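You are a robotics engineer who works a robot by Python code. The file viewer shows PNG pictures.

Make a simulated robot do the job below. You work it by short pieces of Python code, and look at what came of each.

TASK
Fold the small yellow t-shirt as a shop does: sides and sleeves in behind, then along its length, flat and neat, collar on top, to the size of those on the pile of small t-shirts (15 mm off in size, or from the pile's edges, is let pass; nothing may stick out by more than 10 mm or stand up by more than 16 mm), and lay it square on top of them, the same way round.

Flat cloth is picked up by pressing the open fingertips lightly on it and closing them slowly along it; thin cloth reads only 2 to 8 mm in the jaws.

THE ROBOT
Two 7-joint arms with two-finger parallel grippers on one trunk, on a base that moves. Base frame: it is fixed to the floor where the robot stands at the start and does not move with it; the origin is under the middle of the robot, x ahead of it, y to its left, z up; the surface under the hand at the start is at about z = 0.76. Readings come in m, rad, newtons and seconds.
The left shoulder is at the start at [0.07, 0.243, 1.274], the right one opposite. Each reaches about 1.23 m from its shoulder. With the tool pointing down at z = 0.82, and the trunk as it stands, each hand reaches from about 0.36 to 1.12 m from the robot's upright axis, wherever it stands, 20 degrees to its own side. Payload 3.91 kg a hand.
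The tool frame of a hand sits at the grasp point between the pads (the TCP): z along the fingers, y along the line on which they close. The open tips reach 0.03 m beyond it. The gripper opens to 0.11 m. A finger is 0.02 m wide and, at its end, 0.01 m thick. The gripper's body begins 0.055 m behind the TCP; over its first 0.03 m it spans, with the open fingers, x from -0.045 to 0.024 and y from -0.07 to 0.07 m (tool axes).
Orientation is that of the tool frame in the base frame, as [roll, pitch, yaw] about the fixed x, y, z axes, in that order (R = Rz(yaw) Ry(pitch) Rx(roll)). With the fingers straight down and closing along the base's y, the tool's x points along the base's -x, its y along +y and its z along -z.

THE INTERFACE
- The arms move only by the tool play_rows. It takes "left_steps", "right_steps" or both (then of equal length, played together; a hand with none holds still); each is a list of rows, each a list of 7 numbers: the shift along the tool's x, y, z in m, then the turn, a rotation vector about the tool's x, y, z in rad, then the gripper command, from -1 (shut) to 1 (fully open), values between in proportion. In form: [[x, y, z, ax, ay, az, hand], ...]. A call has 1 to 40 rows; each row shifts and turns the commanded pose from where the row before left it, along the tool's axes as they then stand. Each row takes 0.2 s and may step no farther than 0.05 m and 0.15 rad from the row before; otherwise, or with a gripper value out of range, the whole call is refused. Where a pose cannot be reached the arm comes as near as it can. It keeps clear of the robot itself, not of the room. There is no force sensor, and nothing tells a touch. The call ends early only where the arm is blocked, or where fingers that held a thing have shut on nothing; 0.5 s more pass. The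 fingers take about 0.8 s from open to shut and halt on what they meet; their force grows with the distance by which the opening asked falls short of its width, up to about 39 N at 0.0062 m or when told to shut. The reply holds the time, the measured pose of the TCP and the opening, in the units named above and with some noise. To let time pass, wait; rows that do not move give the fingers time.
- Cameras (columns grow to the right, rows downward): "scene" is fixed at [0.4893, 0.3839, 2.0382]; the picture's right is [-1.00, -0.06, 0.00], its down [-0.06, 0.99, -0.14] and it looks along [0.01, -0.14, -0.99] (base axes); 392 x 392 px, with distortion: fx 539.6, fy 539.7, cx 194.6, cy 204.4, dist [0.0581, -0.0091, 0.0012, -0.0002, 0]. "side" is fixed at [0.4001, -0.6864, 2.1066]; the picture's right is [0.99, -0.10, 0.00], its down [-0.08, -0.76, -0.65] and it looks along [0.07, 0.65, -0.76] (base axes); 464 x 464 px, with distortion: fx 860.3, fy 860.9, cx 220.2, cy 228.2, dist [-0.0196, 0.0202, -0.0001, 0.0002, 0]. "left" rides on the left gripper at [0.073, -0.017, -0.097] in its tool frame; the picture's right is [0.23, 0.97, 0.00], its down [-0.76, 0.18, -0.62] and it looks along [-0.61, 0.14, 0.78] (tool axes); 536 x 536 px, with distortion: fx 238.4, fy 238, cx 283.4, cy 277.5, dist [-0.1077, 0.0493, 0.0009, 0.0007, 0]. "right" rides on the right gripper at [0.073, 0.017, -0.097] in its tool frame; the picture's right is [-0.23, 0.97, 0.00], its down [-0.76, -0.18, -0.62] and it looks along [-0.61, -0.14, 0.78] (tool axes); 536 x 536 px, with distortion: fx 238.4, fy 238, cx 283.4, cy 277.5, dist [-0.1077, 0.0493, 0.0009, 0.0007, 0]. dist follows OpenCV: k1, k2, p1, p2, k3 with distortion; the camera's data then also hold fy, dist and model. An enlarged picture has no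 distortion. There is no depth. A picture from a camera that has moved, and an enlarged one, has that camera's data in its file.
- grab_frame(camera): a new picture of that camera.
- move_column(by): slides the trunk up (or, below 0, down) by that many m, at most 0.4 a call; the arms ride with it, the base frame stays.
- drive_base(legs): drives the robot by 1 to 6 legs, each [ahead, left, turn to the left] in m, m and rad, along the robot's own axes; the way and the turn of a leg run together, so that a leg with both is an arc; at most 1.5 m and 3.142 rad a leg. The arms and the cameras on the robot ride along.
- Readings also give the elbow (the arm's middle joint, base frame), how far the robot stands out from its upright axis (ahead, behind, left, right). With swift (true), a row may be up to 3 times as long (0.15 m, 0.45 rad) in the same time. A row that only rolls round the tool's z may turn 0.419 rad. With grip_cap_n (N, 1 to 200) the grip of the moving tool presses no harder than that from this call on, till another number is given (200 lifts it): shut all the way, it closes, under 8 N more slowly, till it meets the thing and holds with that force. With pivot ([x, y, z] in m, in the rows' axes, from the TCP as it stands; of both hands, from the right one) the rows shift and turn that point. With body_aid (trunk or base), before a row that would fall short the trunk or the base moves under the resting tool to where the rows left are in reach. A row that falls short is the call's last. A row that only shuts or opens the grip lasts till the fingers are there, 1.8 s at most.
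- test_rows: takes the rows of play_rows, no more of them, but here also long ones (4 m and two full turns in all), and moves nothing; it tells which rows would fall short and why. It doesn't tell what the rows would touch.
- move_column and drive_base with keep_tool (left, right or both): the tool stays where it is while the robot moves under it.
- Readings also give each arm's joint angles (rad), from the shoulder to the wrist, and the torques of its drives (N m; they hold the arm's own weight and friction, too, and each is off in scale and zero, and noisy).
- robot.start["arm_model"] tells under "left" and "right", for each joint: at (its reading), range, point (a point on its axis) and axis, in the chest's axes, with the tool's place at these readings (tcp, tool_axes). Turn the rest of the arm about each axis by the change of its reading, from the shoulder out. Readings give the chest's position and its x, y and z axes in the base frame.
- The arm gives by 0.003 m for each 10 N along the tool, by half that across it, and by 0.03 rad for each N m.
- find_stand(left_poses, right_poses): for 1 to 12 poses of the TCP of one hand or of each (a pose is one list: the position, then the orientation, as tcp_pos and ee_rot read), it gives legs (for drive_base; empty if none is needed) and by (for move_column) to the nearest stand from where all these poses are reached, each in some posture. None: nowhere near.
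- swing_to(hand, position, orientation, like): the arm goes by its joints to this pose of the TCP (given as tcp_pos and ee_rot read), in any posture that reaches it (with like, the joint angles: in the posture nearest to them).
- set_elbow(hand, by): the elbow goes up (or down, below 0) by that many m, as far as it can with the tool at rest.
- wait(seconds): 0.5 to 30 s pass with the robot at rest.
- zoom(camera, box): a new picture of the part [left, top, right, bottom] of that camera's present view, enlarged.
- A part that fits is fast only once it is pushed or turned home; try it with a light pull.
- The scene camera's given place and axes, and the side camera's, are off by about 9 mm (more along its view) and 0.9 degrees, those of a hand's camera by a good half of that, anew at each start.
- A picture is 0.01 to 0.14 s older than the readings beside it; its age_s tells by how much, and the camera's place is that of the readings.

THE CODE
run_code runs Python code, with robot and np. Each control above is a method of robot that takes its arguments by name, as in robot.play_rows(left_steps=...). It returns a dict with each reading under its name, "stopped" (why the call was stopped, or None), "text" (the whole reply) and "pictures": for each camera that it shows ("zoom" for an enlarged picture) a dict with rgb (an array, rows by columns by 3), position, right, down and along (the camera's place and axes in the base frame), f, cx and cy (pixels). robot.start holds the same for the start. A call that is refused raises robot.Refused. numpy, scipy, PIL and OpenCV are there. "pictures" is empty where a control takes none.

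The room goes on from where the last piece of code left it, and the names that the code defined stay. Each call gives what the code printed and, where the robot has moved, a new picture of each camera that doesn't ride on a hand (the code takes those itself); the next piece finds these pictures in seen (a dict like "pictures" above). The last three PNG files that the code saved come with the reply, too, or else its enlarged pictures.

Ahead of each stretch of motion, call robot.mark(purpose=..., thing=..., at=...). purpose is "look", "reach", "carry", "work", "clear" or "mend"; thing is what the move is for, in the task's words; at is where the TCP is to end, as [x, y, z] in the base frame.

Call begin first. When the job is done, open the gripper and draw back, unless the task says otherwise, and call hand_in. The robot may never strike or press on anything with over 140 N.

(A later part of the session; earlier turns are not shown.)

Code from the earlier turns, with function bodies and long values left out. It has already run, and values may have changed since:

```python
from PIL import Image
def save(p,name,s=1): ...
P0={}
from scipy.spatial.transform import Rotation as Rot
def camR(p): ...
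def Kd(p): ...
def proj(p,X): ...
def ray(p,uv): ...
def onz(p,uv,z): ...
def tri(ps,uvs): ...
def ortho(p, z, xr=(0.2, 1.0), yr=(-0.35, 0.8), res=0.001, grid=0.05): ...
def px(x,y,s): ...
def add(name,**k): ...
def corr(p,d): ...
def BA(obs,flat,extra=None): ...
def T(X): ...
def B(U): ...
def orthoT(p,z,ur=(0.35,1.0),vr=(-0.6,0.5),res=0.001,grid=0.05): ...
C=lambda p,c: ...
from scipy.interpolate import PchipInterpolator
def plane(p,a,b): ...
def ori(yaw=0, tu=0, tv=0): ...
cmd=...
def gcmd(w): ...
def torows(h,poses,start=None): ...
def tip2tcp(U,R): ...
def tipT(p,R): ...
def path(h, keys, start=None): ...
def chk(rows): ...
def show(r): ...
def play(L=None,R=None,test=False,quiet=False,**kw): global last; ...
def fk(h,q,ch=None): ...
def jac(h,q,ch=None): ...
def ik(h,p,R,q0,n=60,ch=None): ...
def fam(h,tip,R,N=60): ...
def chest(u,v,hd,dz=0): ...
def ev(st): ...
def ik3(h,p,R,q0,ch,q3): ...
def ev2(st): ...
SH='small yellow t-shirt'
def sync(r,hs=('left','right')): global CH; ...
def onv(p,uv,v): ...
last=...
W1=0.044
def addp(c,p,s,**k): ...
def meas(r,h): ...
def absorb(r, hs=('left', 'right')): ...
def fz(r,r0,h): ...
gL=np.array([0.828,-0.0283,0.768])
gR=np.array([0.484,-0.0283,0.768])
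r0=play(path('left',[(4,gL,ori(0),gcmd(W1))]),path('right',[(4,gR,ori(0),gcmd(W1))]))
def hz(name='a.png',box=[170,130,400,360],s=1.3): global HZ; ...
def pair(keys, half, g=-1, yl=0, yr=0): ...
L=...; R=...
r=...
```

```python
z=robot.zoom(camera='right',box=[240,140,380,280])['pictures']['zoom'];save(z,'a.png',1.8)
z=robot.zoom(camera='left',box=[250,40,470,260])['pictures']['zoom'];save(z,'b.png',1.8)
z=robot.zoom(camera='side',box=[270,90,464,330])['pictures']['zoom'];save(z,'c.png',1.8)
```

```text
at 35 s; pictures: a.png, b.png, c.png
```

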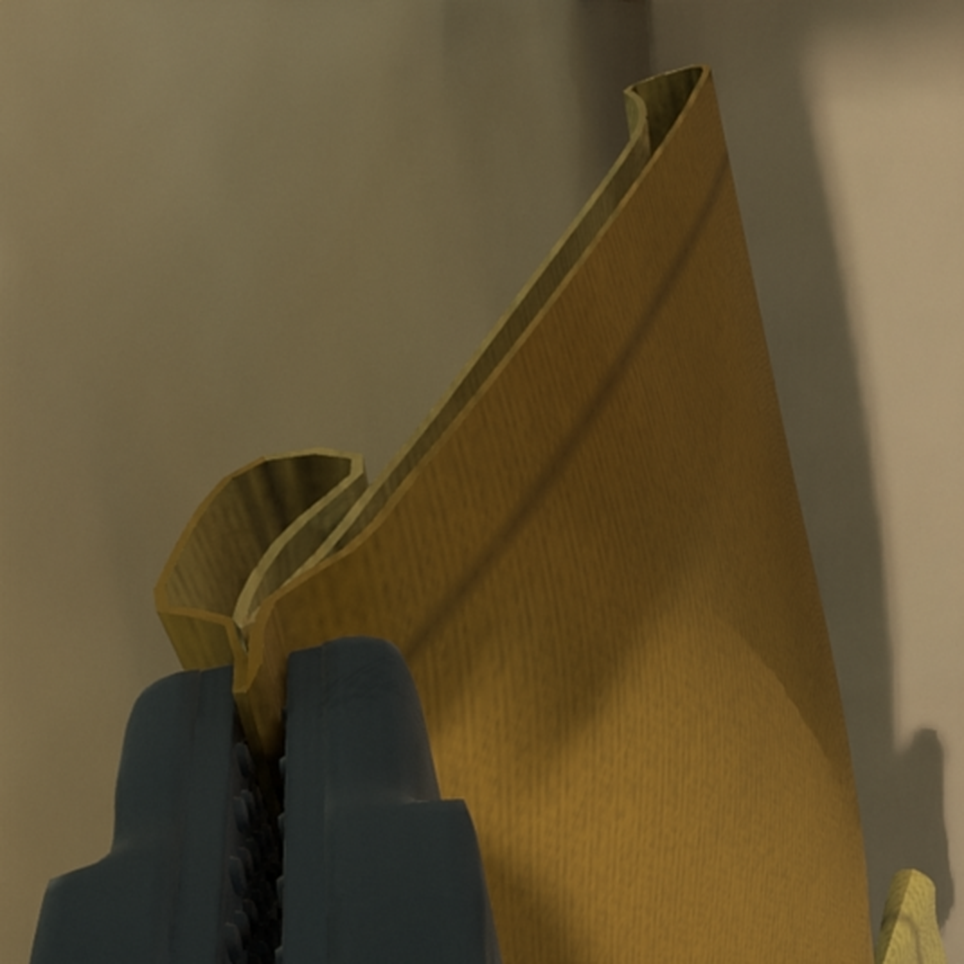

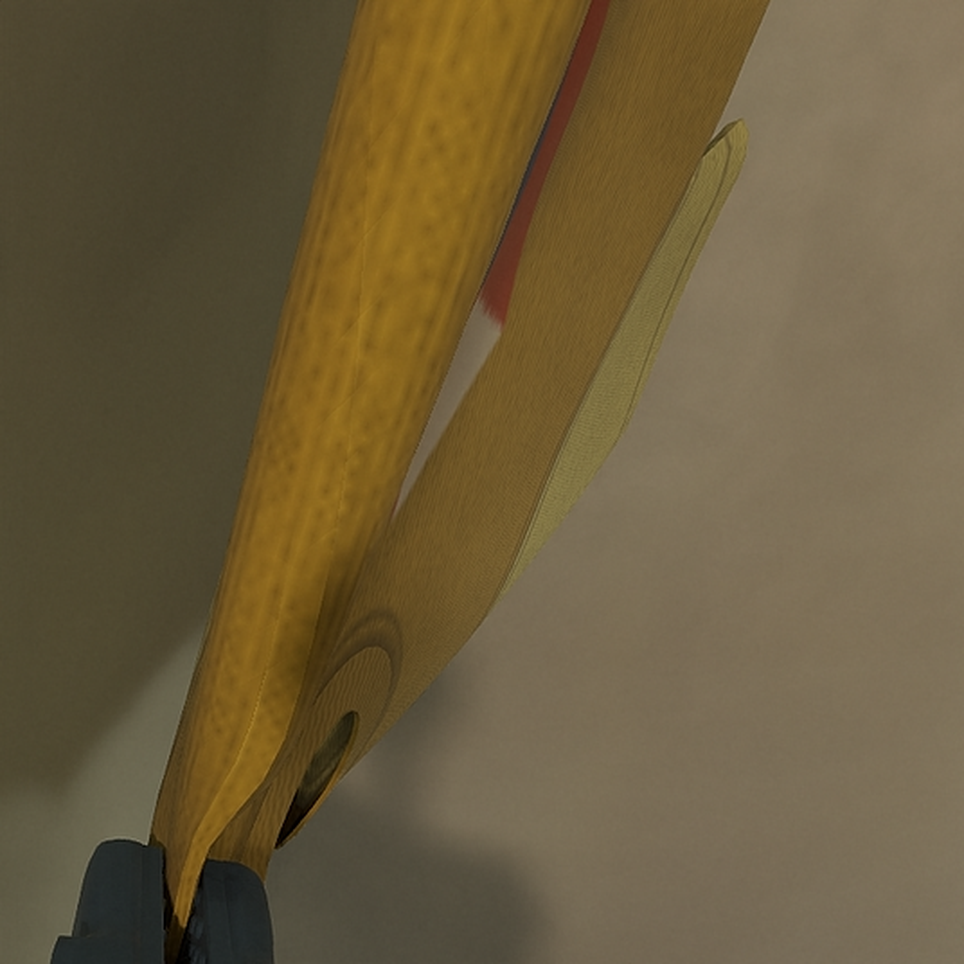

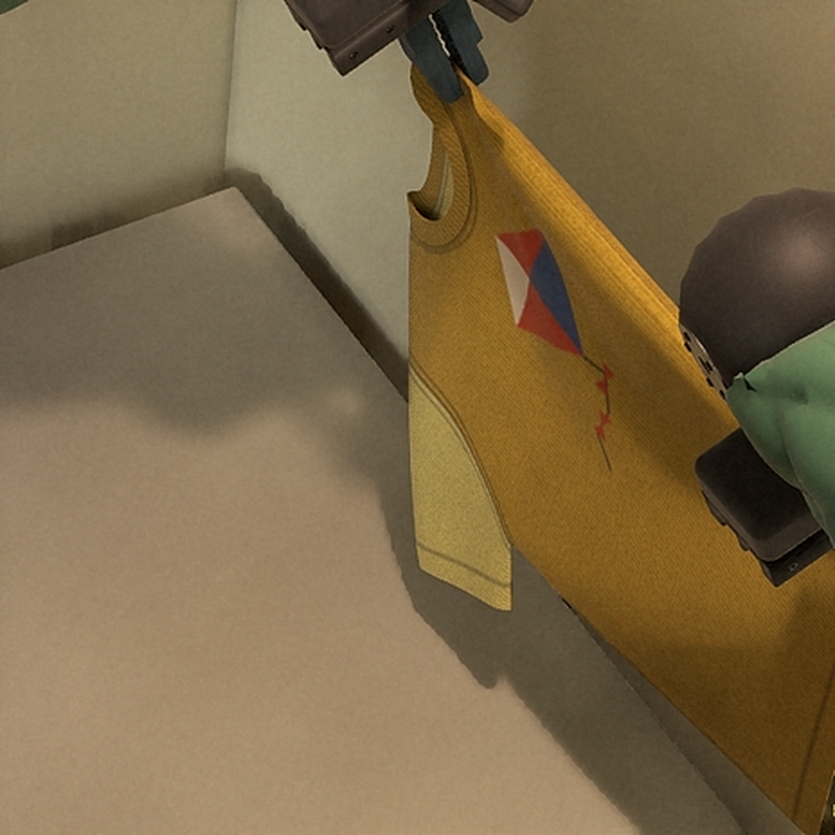

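```python
def track(h,poses,every=3):
    ch=[np.array(last['chest position']),np.array(last['chest axes']).T];q=np.array(last[h+'_joint angles']);out=[]
    for i,(p,S,g) in enumerate(poses):
        q,e,pts=ik(h,p,S,q,ch=ch)
        if i%every==0 or i==len(poses)-1: print(h,i,'elbow',np.round(T(pts[3]),2),'q',np.round(q,2),round(e,4))
L,R=pair([(0,.845,-.045,1.105,90,25,0.0015),(2,.833,-.045,1.078,90,25,0.0015),(10,.68,-.045,.935,90,30,0.0015),(18,.53,-.045,.79,90,38,0.0015),(21,.503,-.045,.776,90,40,0.0015)],0.172)
track('left',L);track('right',R)
r=play(L,R,test=True)
```

```text
left 0 elbow [0.3  0.29 1.13] q [ 1.12  0.83 -0.87  1.62  1.09 -1.53  1.97] 0.0
left 3 elbow [0.27 0.31 1.11] q [ 1.03  0.9  -0.87  1.71  1.08 -1.47  2.01] 0.0
left 6 elbow [0.2  0.33 1.1 ] q [ 0.89  1.01 -0.86  1.86  1.04 -1.35  2.08] 0.0
left 9 elbow [0.12 0.35 1.1 ] q [ 0.74  1.13 -0.86  2.    0.97 -1.2   2.15] 0.0
left 12 elbow [0.06 0.37 1.11] q [ 0.58  1.23 -0.88  2.09  0.84 -1.02  2.25] 0.0
left 15 elbow [0.02 0.37 1.13] q [ 0.42  1.31 -0.91  2.14  0.63 -0.84  2.4 ] 0.0
left 18 elbow [-0.01  0.38  1.15] q [ 0.31  1.36 -0.92  2.17  0.45 -0.73  2.55] 0.0
left 20 elbow [-0.02  0.38  1.15] q [ 0.26  1.38 -0.91  2.19  0.36 -0.7   2.62] 0.0
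right 0 elbow [ 0.66 -0.71  1.3 ] q [ 1.63  0.42 -1.61  1.69  1.19 -1.5  -0.09] 0.0
right 3 elbow [ 0.66 -0.71  1.28] q [ 1.59  0.43 -1.65  1.77  1.13 -1.49 -0.  ] 0.0
right 6 elbow [ 0.66 -0.71  1.25] q [ 1.54  0.43 -1.7   1.9   1.02 -1.5   0.15] 0.0
right 9 elbow [ 0.66 -0.7   1.22] q [ 1.48  0.4  -1.77  2.    0.89 -1.54  0.3 ] 0.0
right 12 elbow [ 0.65 -0.68  1.18] q [ 1.4   0.36 -1.85  2.07  0.74 -1.59  0.45] 0.0
right 15 elbow [ 0.64 -0.65  1.13] q [ 1.32  0.29 -1.95  2.1   0.59 -1.66  0.58] 0.0
right 18 elbow [ 0.63 -0.63  1.1 ] q [ 1.27  0.24 -2.01  2.11  0.5  -1.73  0.65] 0.0
right 20 elbow [ 0.63 -0.61  1.09] q [ 1.25  0.22 -2.03  2.11  0.47 -1.76  0.68] 0.0
{'left_steps': (21, np.float64(0.0309), np.float64(0.019)), 'right_steps': (21, np.float64(0.0309), np.float64(0.019))}
every row is in reach
at 35 s; pictures: scene, side
```

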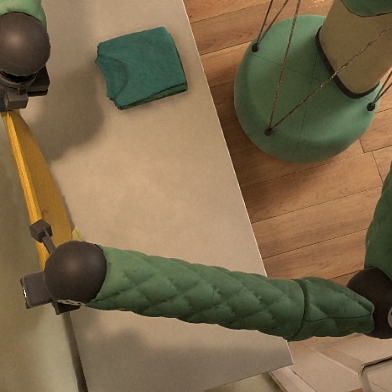

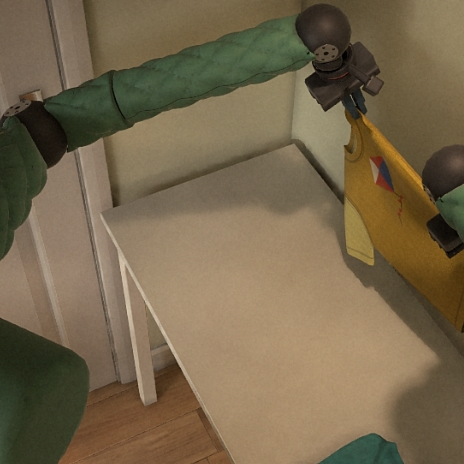

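```python
robot.mark(purpose='work',thing=SH,at=list(map(float,L[-1][0])))
r=play(L,R);hz(box=[130,0,536,406])
def top(name='b.png',z=0.765,ur=(0.42,0.92),vr=(-0.3,0.25),res=0.0006,box=None,cam='scene',grid=0.02):
    if box is None:
        uv=proj(C(P0[cam],cam),B([[u,v,z] for u in ur for v in vr]));n=P0[cam]['rgb'].shape[0]
        box=[int(max(0,uv[:,0].min())),int(max(0,uv[:,1].min())),int(min(n,uv[:,0].max())),int(min(n,uv[:,1].max()))]
    zz=robot.zoom(camera=cam,box=box)['pictures']['zoom']
    Image.fromarray(orthoT(C(zz,cam),z,ur,vr,res,grid)).save(name);return zz
top();top('c.png',cam='side')
```

```text
{'left_steps': (21, np.float64(0.0309), np.float64(0.019)), 'right_steps': (21, np.float64(0.0309), np.float64(0.019))}
left tip [0.5029 0.1281 0.7778] err [-0.     -0.0006  0.0019] rot err 0.0091 w 0.0043 elbow [-0.0224  0.3742  1.16  ] 
   q [0.251, 1.395, -0.906, 2.208, 0.351, -0.714, 2.63] tau [23.58, 42.34, 13.27, 9.15, -0.3, 0.41, 0.07]
right tip [ 0.504  -0.2185  0.7765] err [0.001  0.0001 0.0005] rot err 0.0043 w 0.0031 elbow [ 0.6307 -0.618   1.09  ] 
   q [1.25, 0.223, -2.025, 2.128, 0.468, -1.773, 0.684] tau [42.17, -3.11, 12.78, 10.07, -0.54, -0.29, -0.15]
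t 40.8 stopped None chest [0.1482, -0.3691, 1.2734]
at 41 s; pictures: scene, side, a.png, b.png, c.png
```

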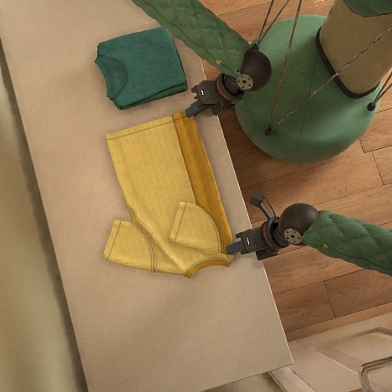

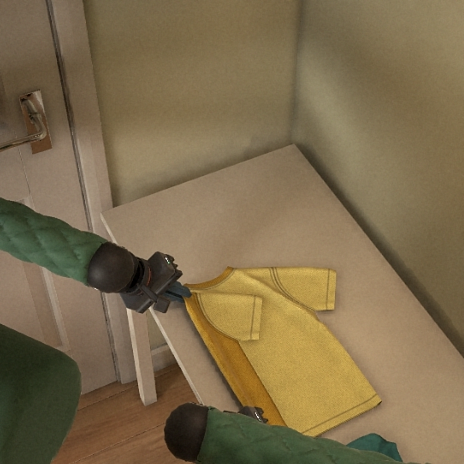

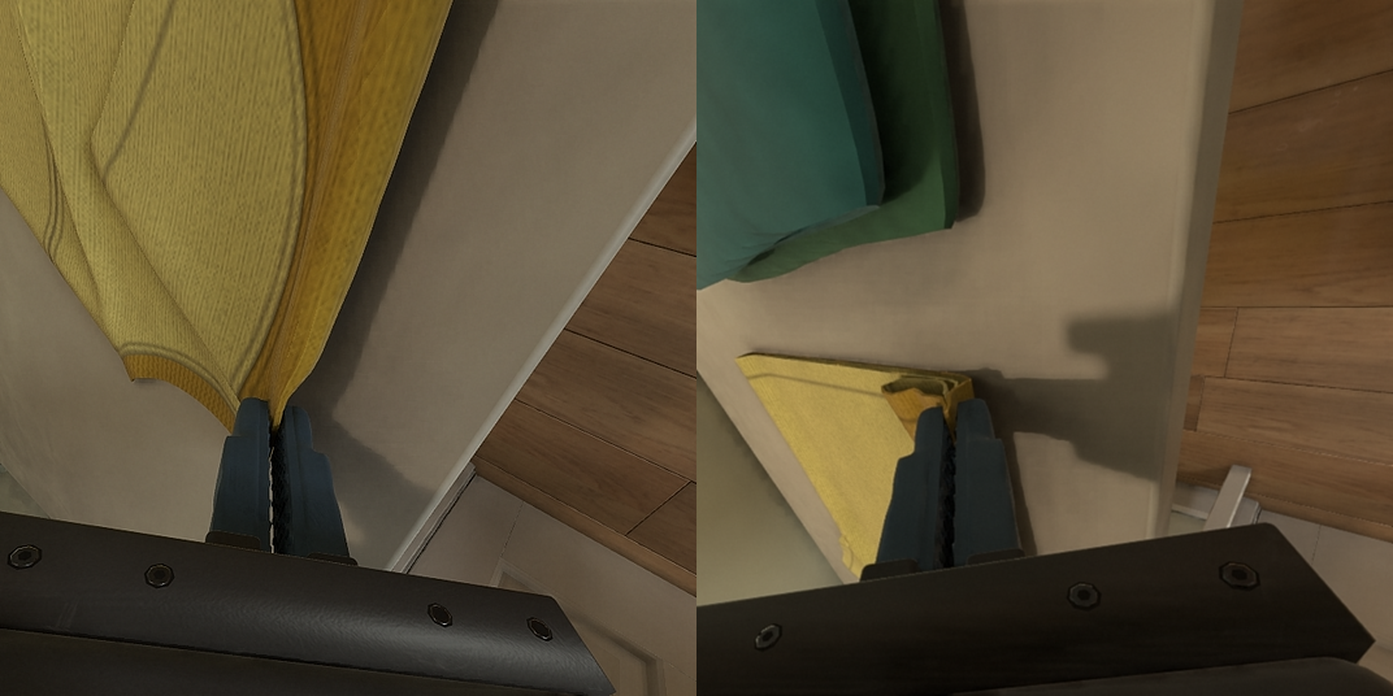

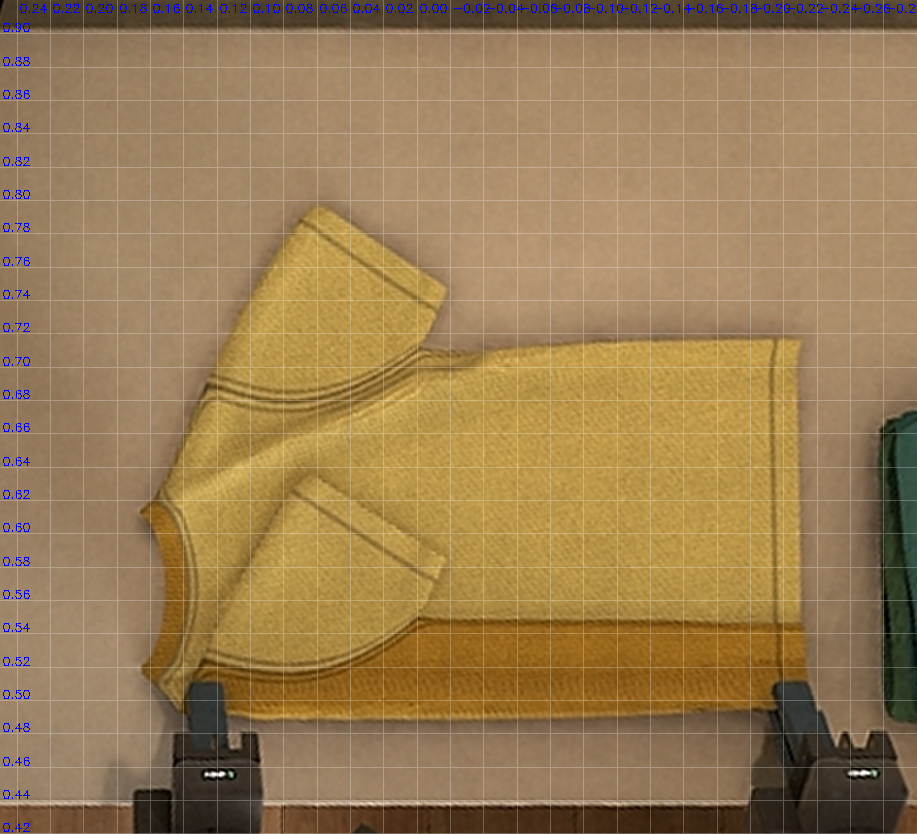

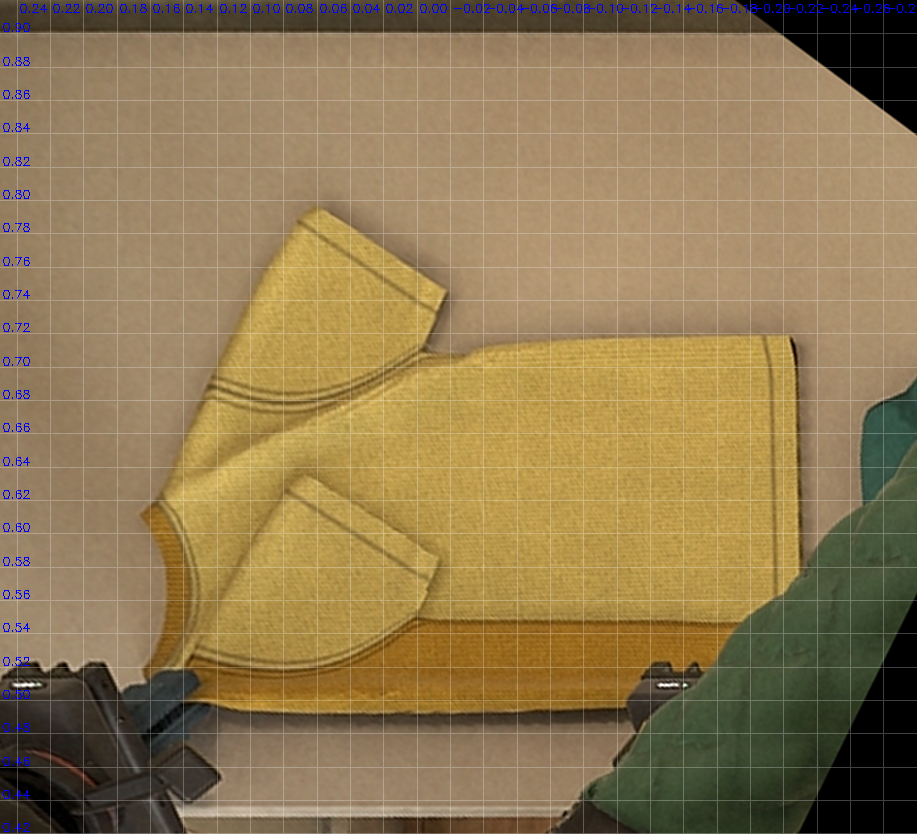

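```python
def tipof(h): return tipT(*cmd[h][:2])
S=ori(90,-40);a=tipof('left');b=tipof('right');g=gcmd(0.02)
mk=lambda h,p:path(h,[(2,p+[0,0,0.0005],S,g),(3,p+[-0.004,0,0.001],S,g),(6,p+[-0.035,0,0.02],S,g),(9,p+[-0.04,0,0.07],ori(90,-30),gcmd(0.03))])
L,R=mk('left',a),mk('right',b)
robot.mark(purpose='clear',thing=SH,at=list(map(float,L[-1][0])))
r=play(L,R);hz(box=[0,0,406,406]);zt=top();zs=top('c.png',cam='side')
```

```text
{'left_steps': (9, np.float64(0.0216), np.float64(0.058)), 'right_steps': (9, np.float64(0.0216), np.float64(0.058))}
left tip [0.4625 0.1276 0.8482] err [-0.0004 -0.001   0.0022] rot err 0.004 w 0.0297 elbow [-0.037   0.3838  1.229 ] 
   q [0.312, 1.52, -0.855, 2.33, 0.705, -0.848, 2.471] tau [20.24, 43.24, 13.25, 6.93, -0.38, 0.46, 0.05]
right tip [ 0.4631 -0.2181  0.8474] err [0.0002 0.0005 0.0014] rot err 0.004 w 0.0304 elbow [ 0.6355 -0.6282  1.103 ] 
   q [1.264, 0.248, -1.866, 2.243, 0.691, -1.812, 0.651] tau [41.88, -3.14, 11.51, 8.86, -0.51, -0.17, -0.17]
t 48.3 stopped None chest [0.1481, -0.3694, 1.2738]
at 48 s; pictures: scene, side, a.png, b.png, c.png
```

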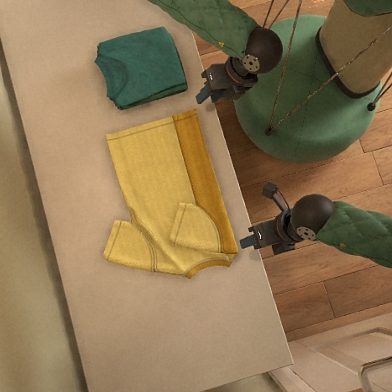

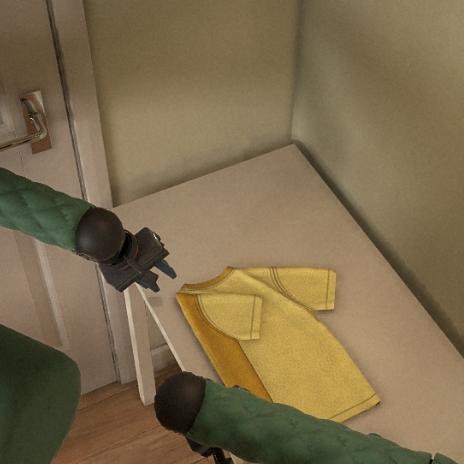

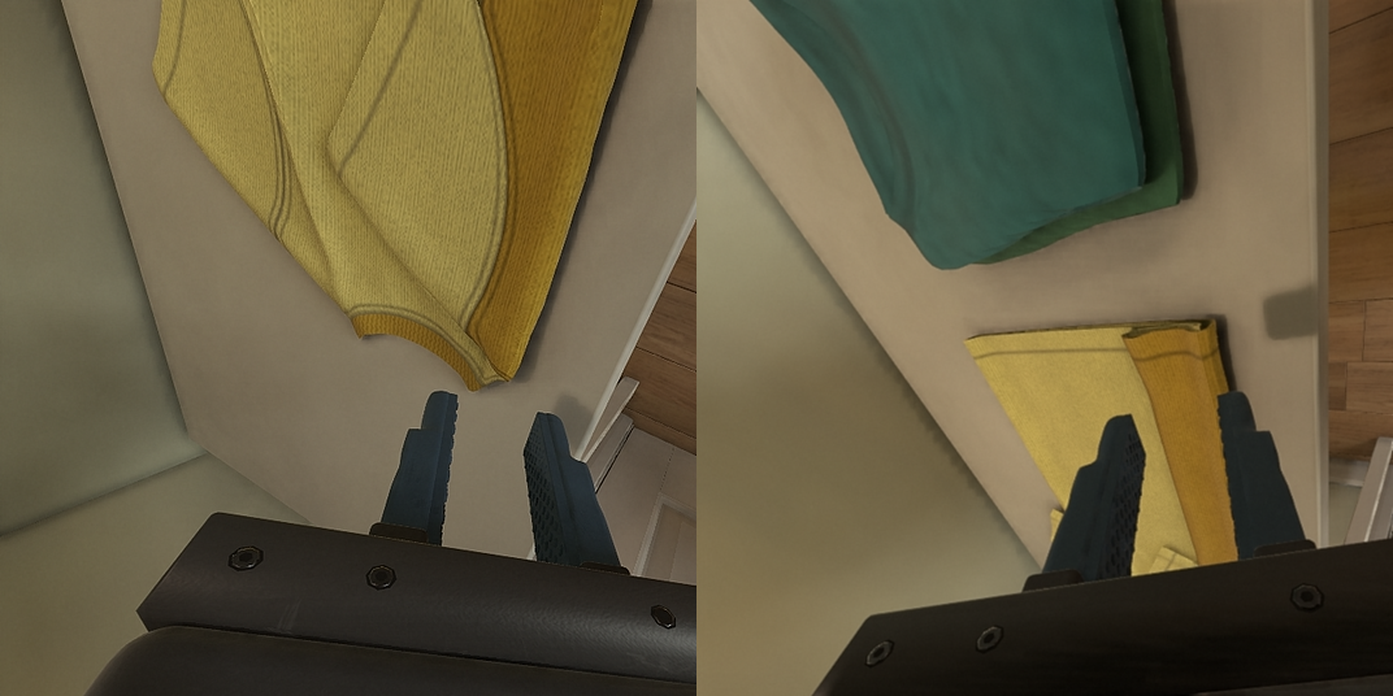

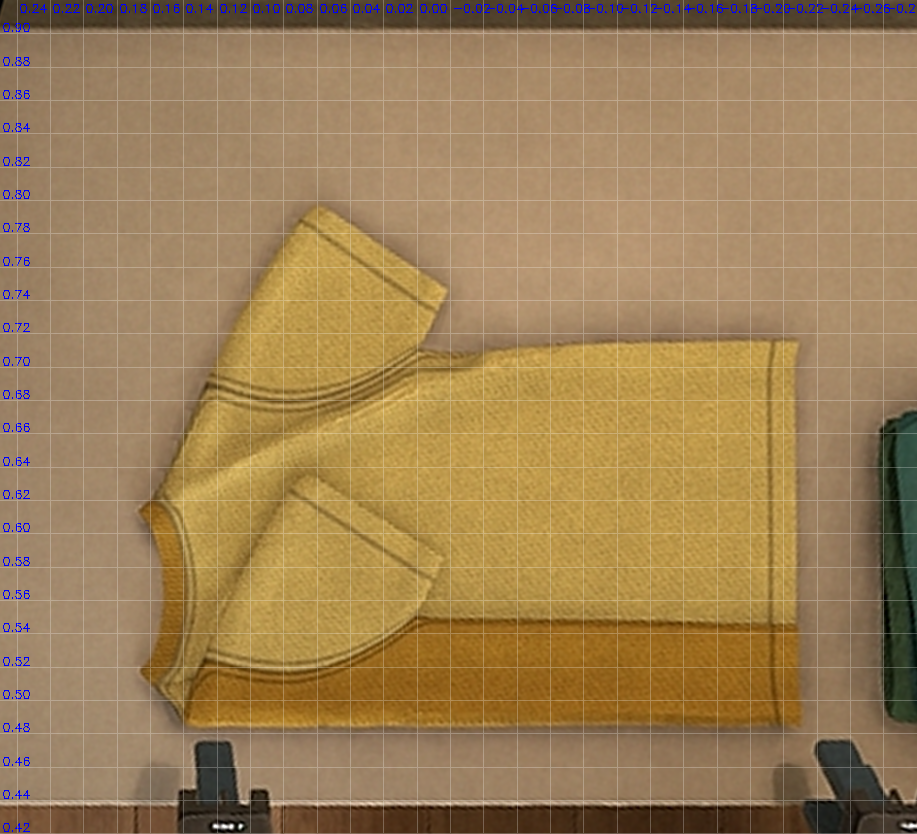

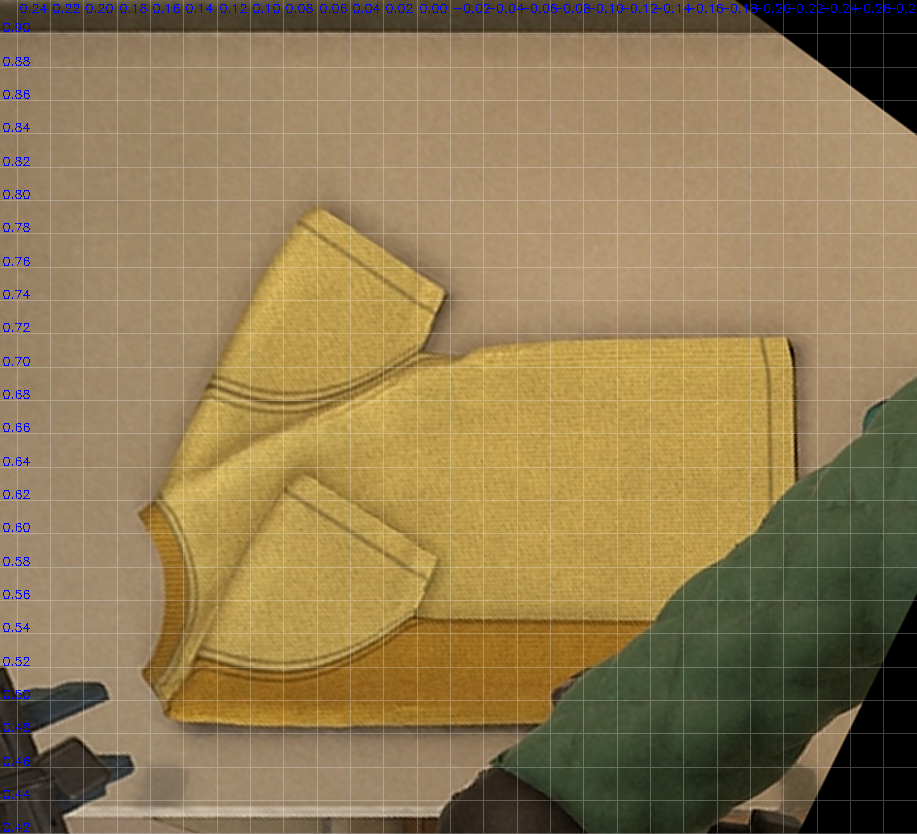

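```python
z=robot.zoom(camera='left',box=[190,0,430,240])['pictures']['zoom'];save(z,'a.png',2)
zr=robot.zoom(camera='right',box=[145,140,325,320])['pictures']['zoom'];save(zr,'b.png',2)
z=robot.zoom(camera='side',box=[200,250,350,400])['pictures']['zoom'];save(z,'c.png',2.2)
```

```text
at 48 s; pictures: a.png, b.png, c.png
```

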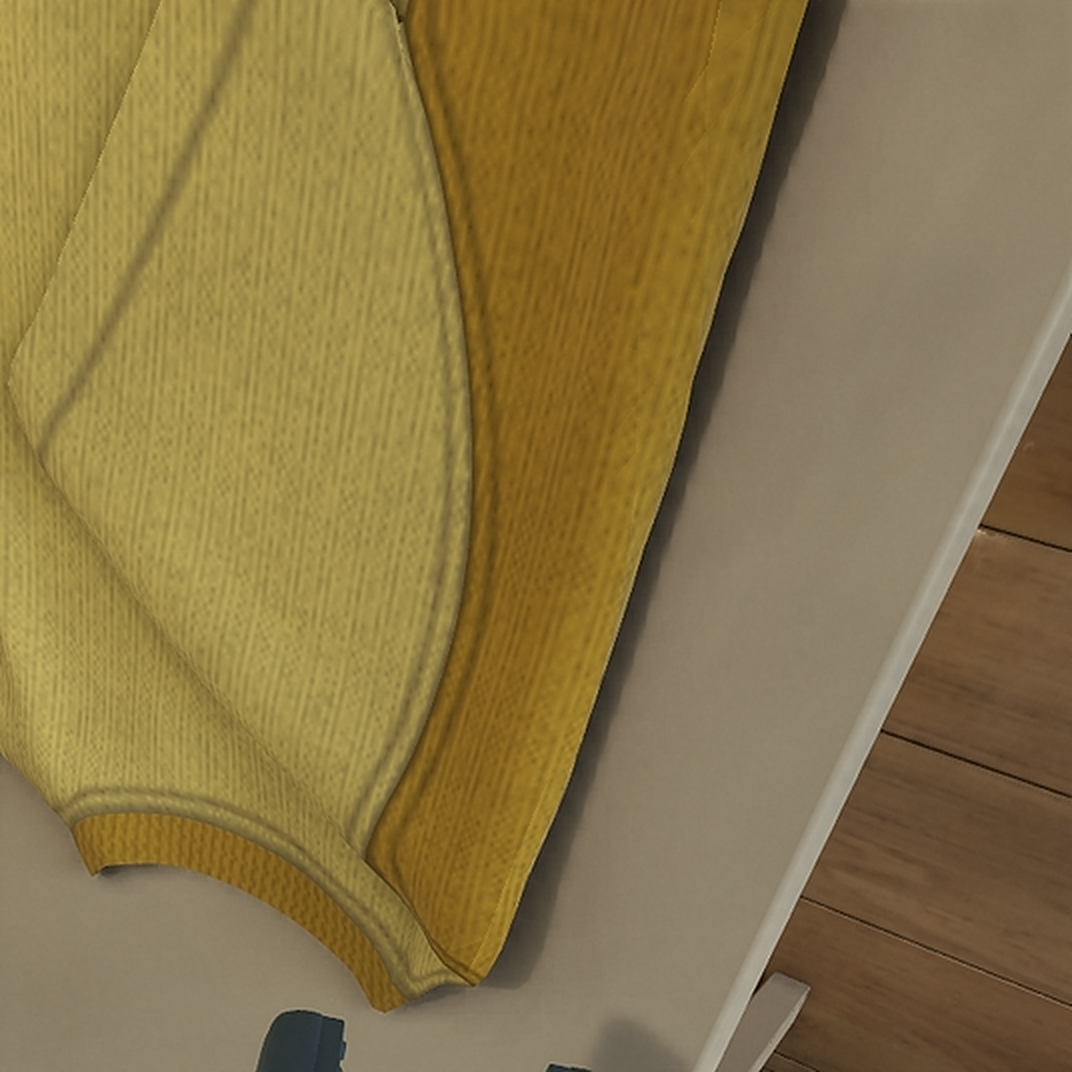

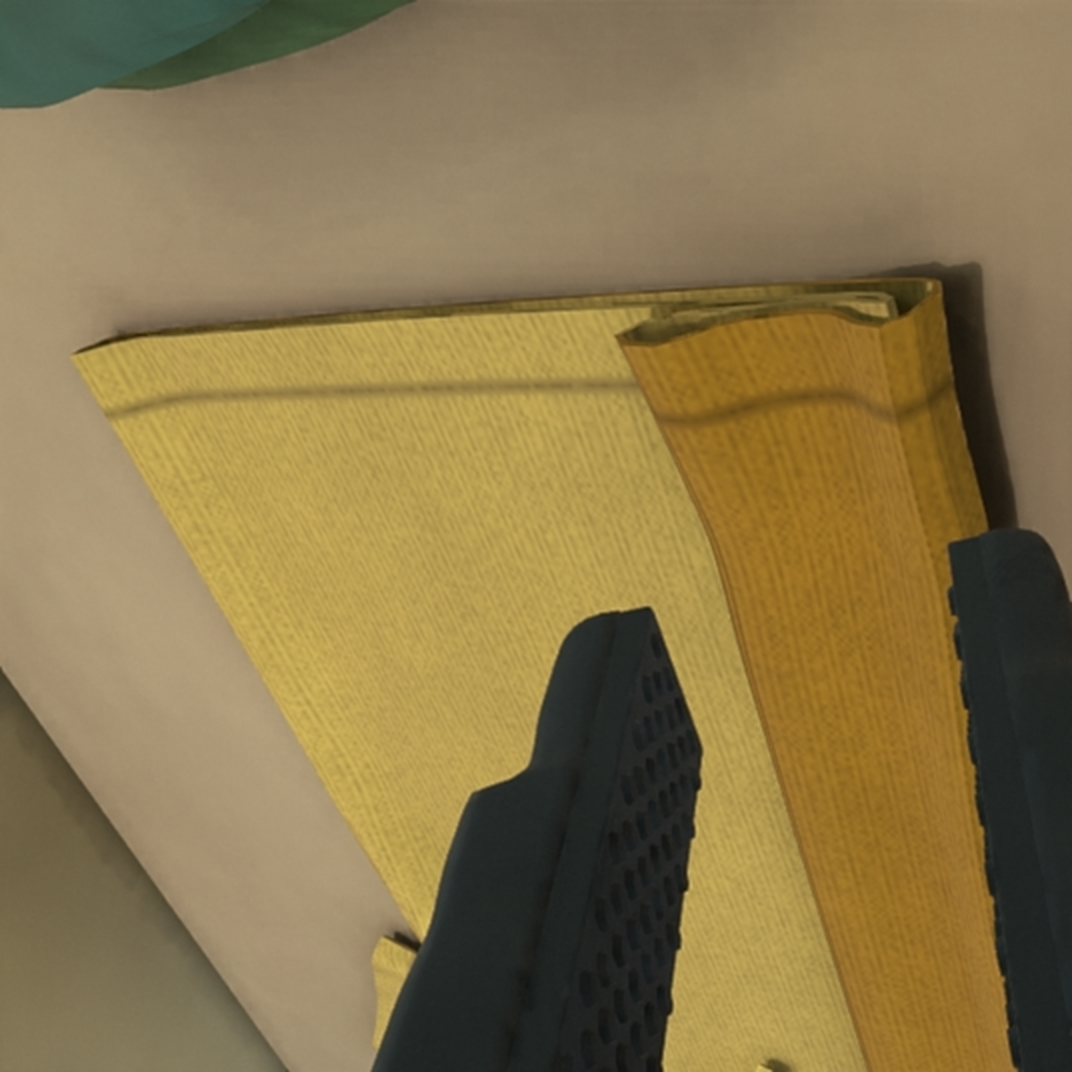

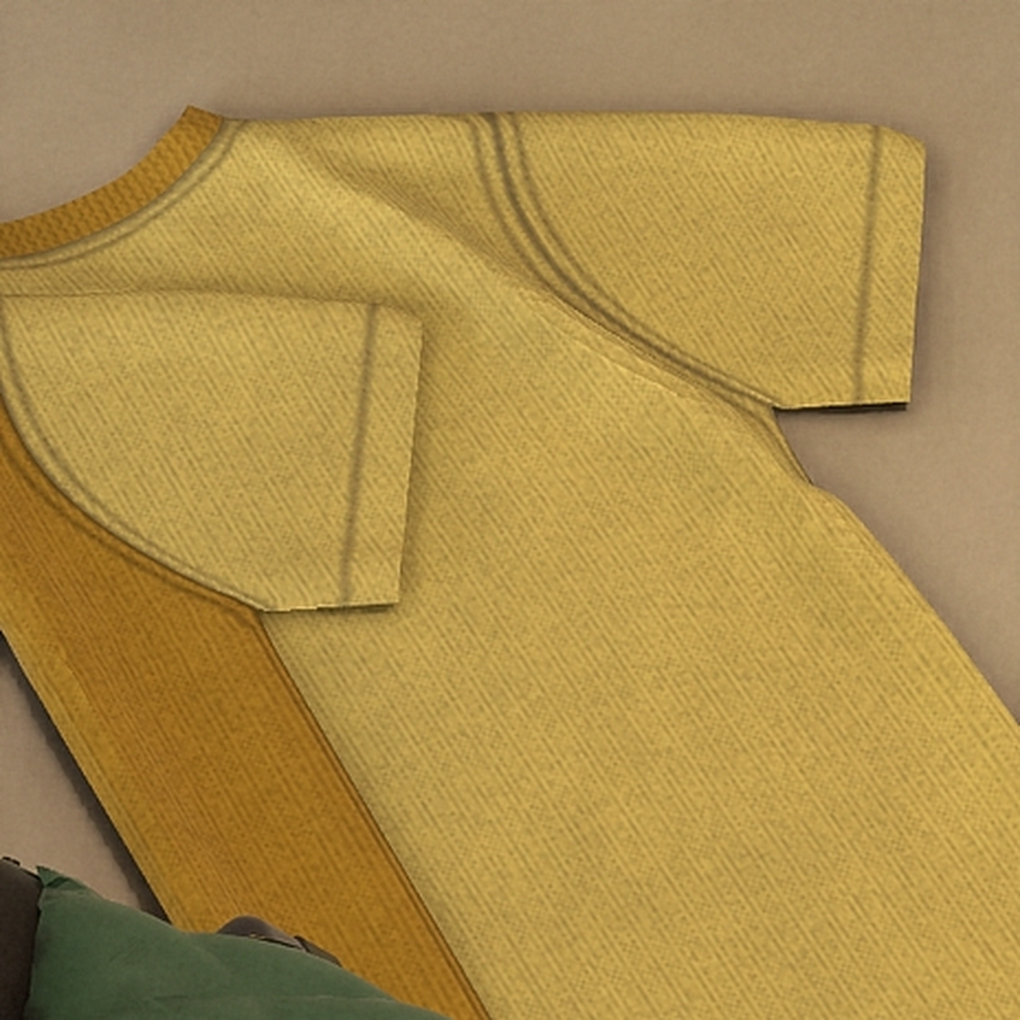

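```python
W2=0.034;g=gcmd(W2);S=ori(90)
off={h:meas(last,h)[0]-tipof(h) for h in('left','right')};print(off)
absorb(last)
gL=np.array([0.766,0.050,0.7615]);gR=np.array([0.693,-0.213,0.7618])
L=path('left',[(7,[0.68,0.07,0.85],ori(90,-8),g),(12,gL+[0,0,0.025],S,g),(14,gL+[0,0,0.006],S,g),(16,gL,S,g)])
R=path('right',[(7,[0.63,-0.213,0.845],ori(90,-8),g),(12,gR+[0,0,0.025],S,g),(14,gR+[0,0,0.006],S,g),(16,gR,S,g)])
r=play(L,R,test=True)
if not any('fall short' in k for k in r):
    robot.mark(purpose='reach',thing=SH,at=list(map(float,L[-1][0])))
    r=play(L,R);hz(box=[150,90,420,360])
```

```text
{'left': array([-0.0005, -0.0009,  0.0022]), 'right': array([0.0001, 0.0004, 0.0014])}
{'left_steps': (16, np.float64(0.041), np.float64(0.054)), 'right_steps': (16, np.float64(0.0311), np.float64(0.055))}
every row is in reach
{'left_steps': (16, np.float64(0.041), np.float64(0.054)), 'right_steps': (16, np.float64(0.0311), np.float64(0.055))}
left tip [0.7663 0.05   0.7626] err [ 0.0002 -0.      0.0011] rot err 0.0049 w 0.0328 elbow [0.2927 0.234  1.003 ] 
   q [0.841, 0.709, -0.993, 1.517, 1.03, -1.578, 2.016] tau [58.98, 16.41, 13.6, 9.19, -0.03, 0.22, -0.05]
right tip [ 0.6936 -0.2135  0.7636] err [ 0.0004 -0.0005  0.0018] rot err 0.0056 w 0.0335 elbow [ 0.6283 -0.7033  1.099 ] 
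   q [1.23, 0.387, -1.676, 1.674, 1.213, -1.374, -0.038] tau [47.67, -0.24, 14.58, 7.91, -0.08, 0.22, -0.03]
t 51.9 stopped None chest [0.153, -0.3696, 1.2738]
at 52 s; pictures: scene, side, a.png
```

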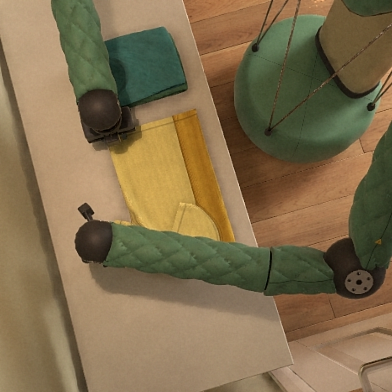

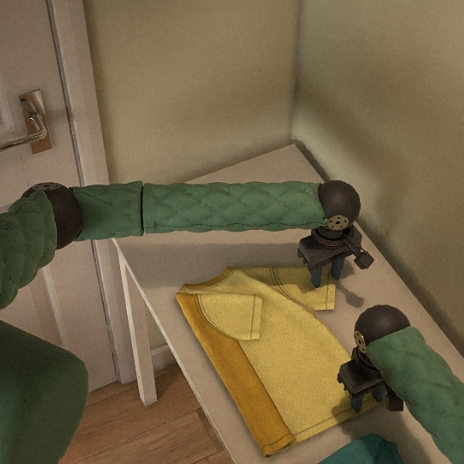

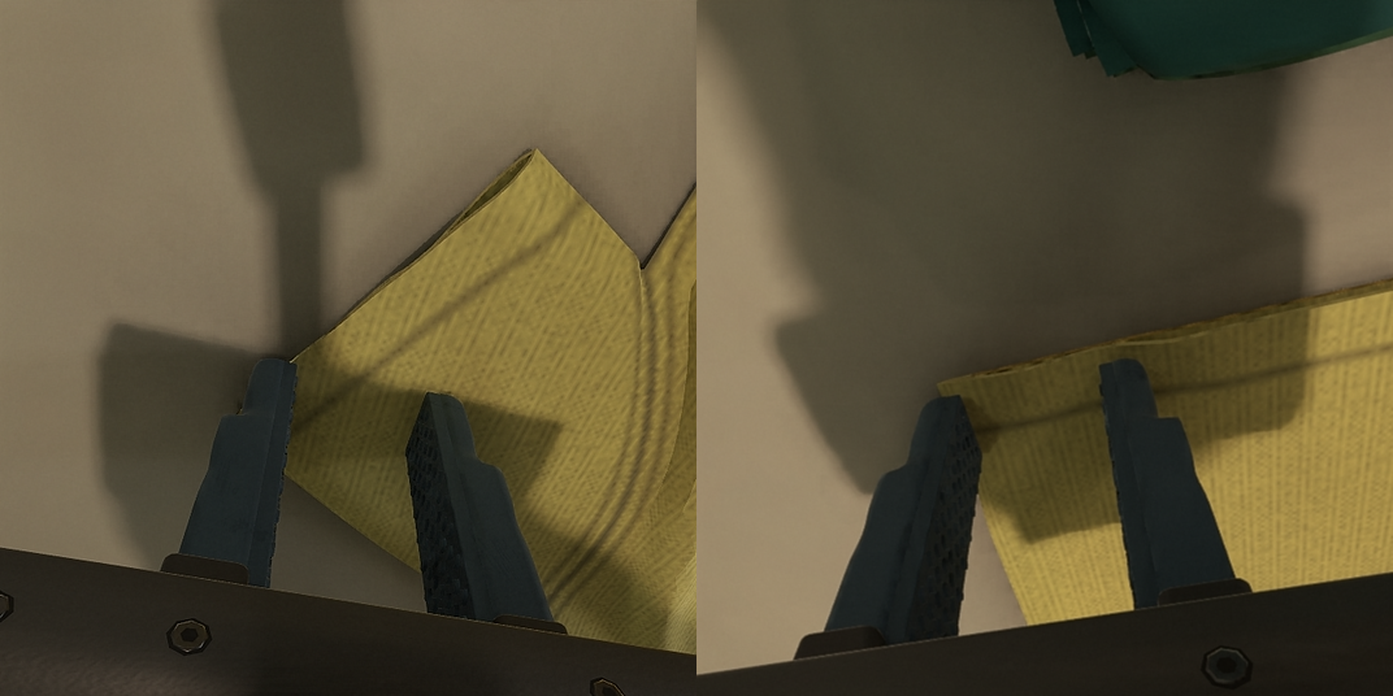

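```python
def pinch(h,p0,p1,S,w0,n=10,wend=0.005):
    out=[]
    for i in range(1,n+1):
        a=i/n;out.append((tip2tcp(p0+(p1-p0)*a,S),S,gcmd(w0+(wend-w0)*a)))
    out+=[(out[-1][0],S,-1.0)]
    return out
gL1=gL+[-0.006,0,-0.0005];gR1=gR+[-0.014,0,0]
robot.mark(purpose='work',thing=SH,at=list(map(float,tip2tcp(gL1,S))))
r=play(pinch('left',gL,gL1,S,W2),pinch('right',gR,gR1,S,W2));hz(box=[150,90,420,360]);top(cam='side')
```

```text
{'left_steps': (11, np.float64(0.0006), np.float64(0.0)), 'right_steps': (11, np.float64(0.0014), np.float64(0.0))}
left tip [0.7607 0.0501 0.7626] err [0.0008 0.0001 0.0016] rot err 0.0064 w 0.0018 elbow [0.2893 0.2363 1.002 ] 
   q [0.836, 0.716, -0.991, 1.527, 1.031, -1.583, 2.018] tau [58.67, 18.35, 13.27, 10.09, -0.05, 0.05, 0.04]
right tip [ 0.6798 -0.2134  0.7635] err [ 0.0006 -0.0005  0.0017] rot err 0.0069 w 0.0036 elbow [ 0.6267 -0.7049  1.096 ] 
   q [1.223, 0.393, -1.677, 1.703, 1.199, -1.379, -0.01] tau [48.17, -0.84, 14.43, 6.7, 0.07, 0.33, -0.13]
t 54.6 stopped None chest [0.1528, -0.3696, 1.2737]
at 55 s; pictures: scene, side, a.png, b.png
```

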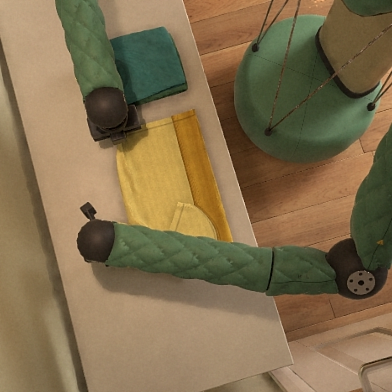

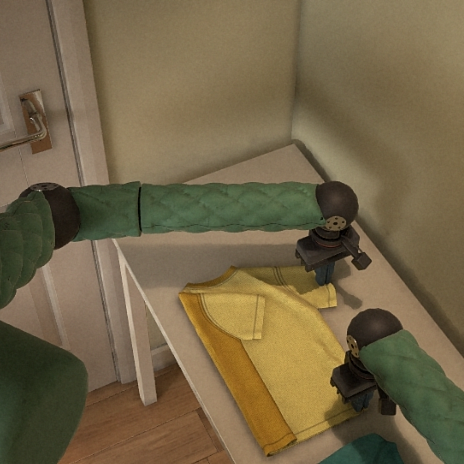

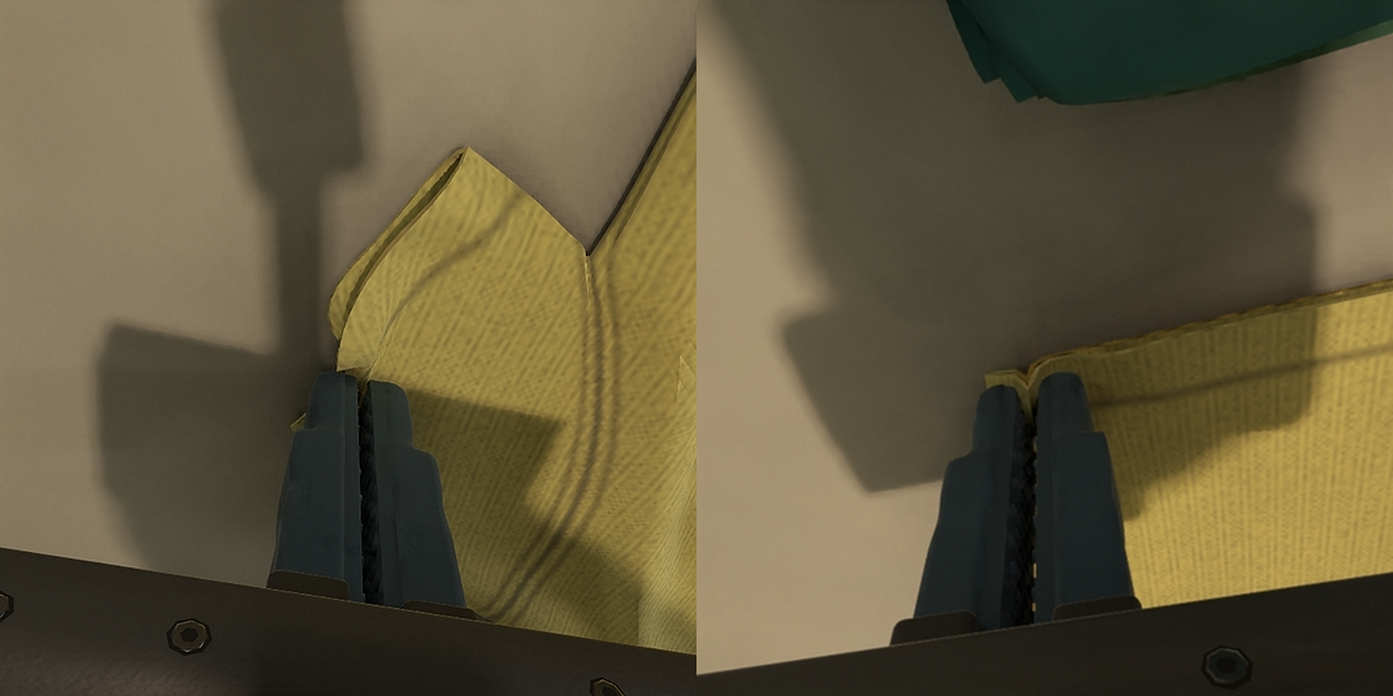

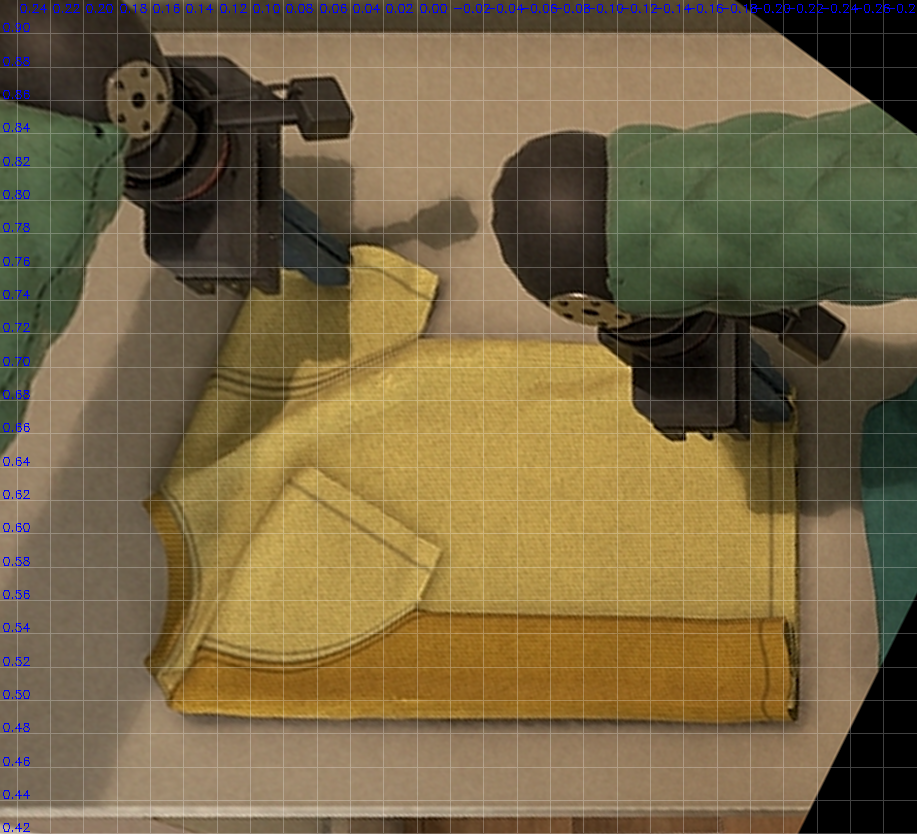

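```python
z=robot.zoom(camera='left',box=[240,170,350,280])['pictures']['zoom'];save(z,'c.png',1.5)
a=tipof('left');b=tipof('right');N=20
def arc(p0,uf,uend,zend,htop,N,vend=None,lean=40,yaw=90):
    out=[]
    for i in range(1,N+1):
        s=i/N;ph=np.pi*(s-0.12*np.sin(2*np.pi*s)/1.0*0.8)
        c=np.cos(ph);k=ph/np.pi
        u=uf+c*((p0[0]-uf) if c>0 else (uf-uend))
        zb=p0[2]+(zend-p0[2])*k**2
        zz=zb+(htop-(zend-p0[2])*0.25)*np.sin(ph)
        v=p0[1] if vend is None else p0[1]+(vend-p0[1])*k
        S=ori(yaw,-lean*min(1,k*1.15))
        out.append((tip2tcp([u,v,zz],S),S,-1.0))
    return out
L=arc(a,0.652,0.558,0.785,0.103,N);R=arc(b,0.650,0.632,0.779,0.032,N)
for l,r_ in zip(L[1::2],R[1::2]):print(tipT(*l[:2]),tipT(*r_[:2]))
r=play(L,R,test=True)
if not any('fall short' in k for k in r):
    robot.mark(purpose='work',thing=SH,at=list(map(float,L[-1][0])))
    r=play(L,R);hz(box=[100,0,460,360]);top()
```

```text
[0.759  0.05   0.7743] [ 0.6787 -0.213   0.7656]
[0.7538 0.05   0.7938] [ 0.6773 -0.213   0.7713]
[0.7376 0.05   0.8212] [ 0.673  -0.213   0.7794]
[0.703  0.05   0.8494] [ 0.6637 -0.213   0.7883]
[0.652 0.05  0.864] [ 0.65   -0.213   0.7938]
[0.6076 0.05   0.8569] [ 0.6415 -0.213   0.7936]
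[0.5775 0.05   0.8352] [ 0.6357 -0.213   0.7895]
[0.5634 0.05   0.8126] [ 0.633  -0.213   0.7847]
[0.5589 0.05   0.7962] [ 0.6322 -0.213   0.7813]
[0.558 0.05  0.785] [ 0.632 -0.213  0.779]
{'left_steps': (20, np.float64(0.0288), np.float64(0.064)), 'right_steps': (20, np.float64(0.0091), np.float64(0.064))}
every row is in reach
{'left_steps': (20, np.float64(0.0288), np.float64(0.064)), 'right_steps': (20, np.float64(0.0091), np.float64(0.064))}
left tip [0.5584 0.0505 0.7847] err [ 0.0003  0.0004 -0.0003] rot err 0.0046 w 0.0018 elbow [0.025  0.3463 1.065 ] 
   q [0.318, 1.187, -0.876, 2.211, 0.375, -0.925, 2.539] tau [28.17, 36.69, 13.89, 11.57, -0.39, 0.55, 0.04]
right tip [ 0.6323 -0.2131  0.779 ] err [ 0.0002  0.     -0.0001] rot err 0.0063 w 0.0034 elbow [ 0.6327 -0.6709  1.102 ] 
   q [1.258, 0.325, -1.918, 1.972, 0.461, -1.602, 0.468] tau [45.02, -2.21, 13.75, 8.48, -0.8, 0.07, -0.1]
t 59.0 stopped None chest [0.1495, -0.3694, 1.2741]
at 59 s; pictures: scene, side, c.png, a.png, b.png
```

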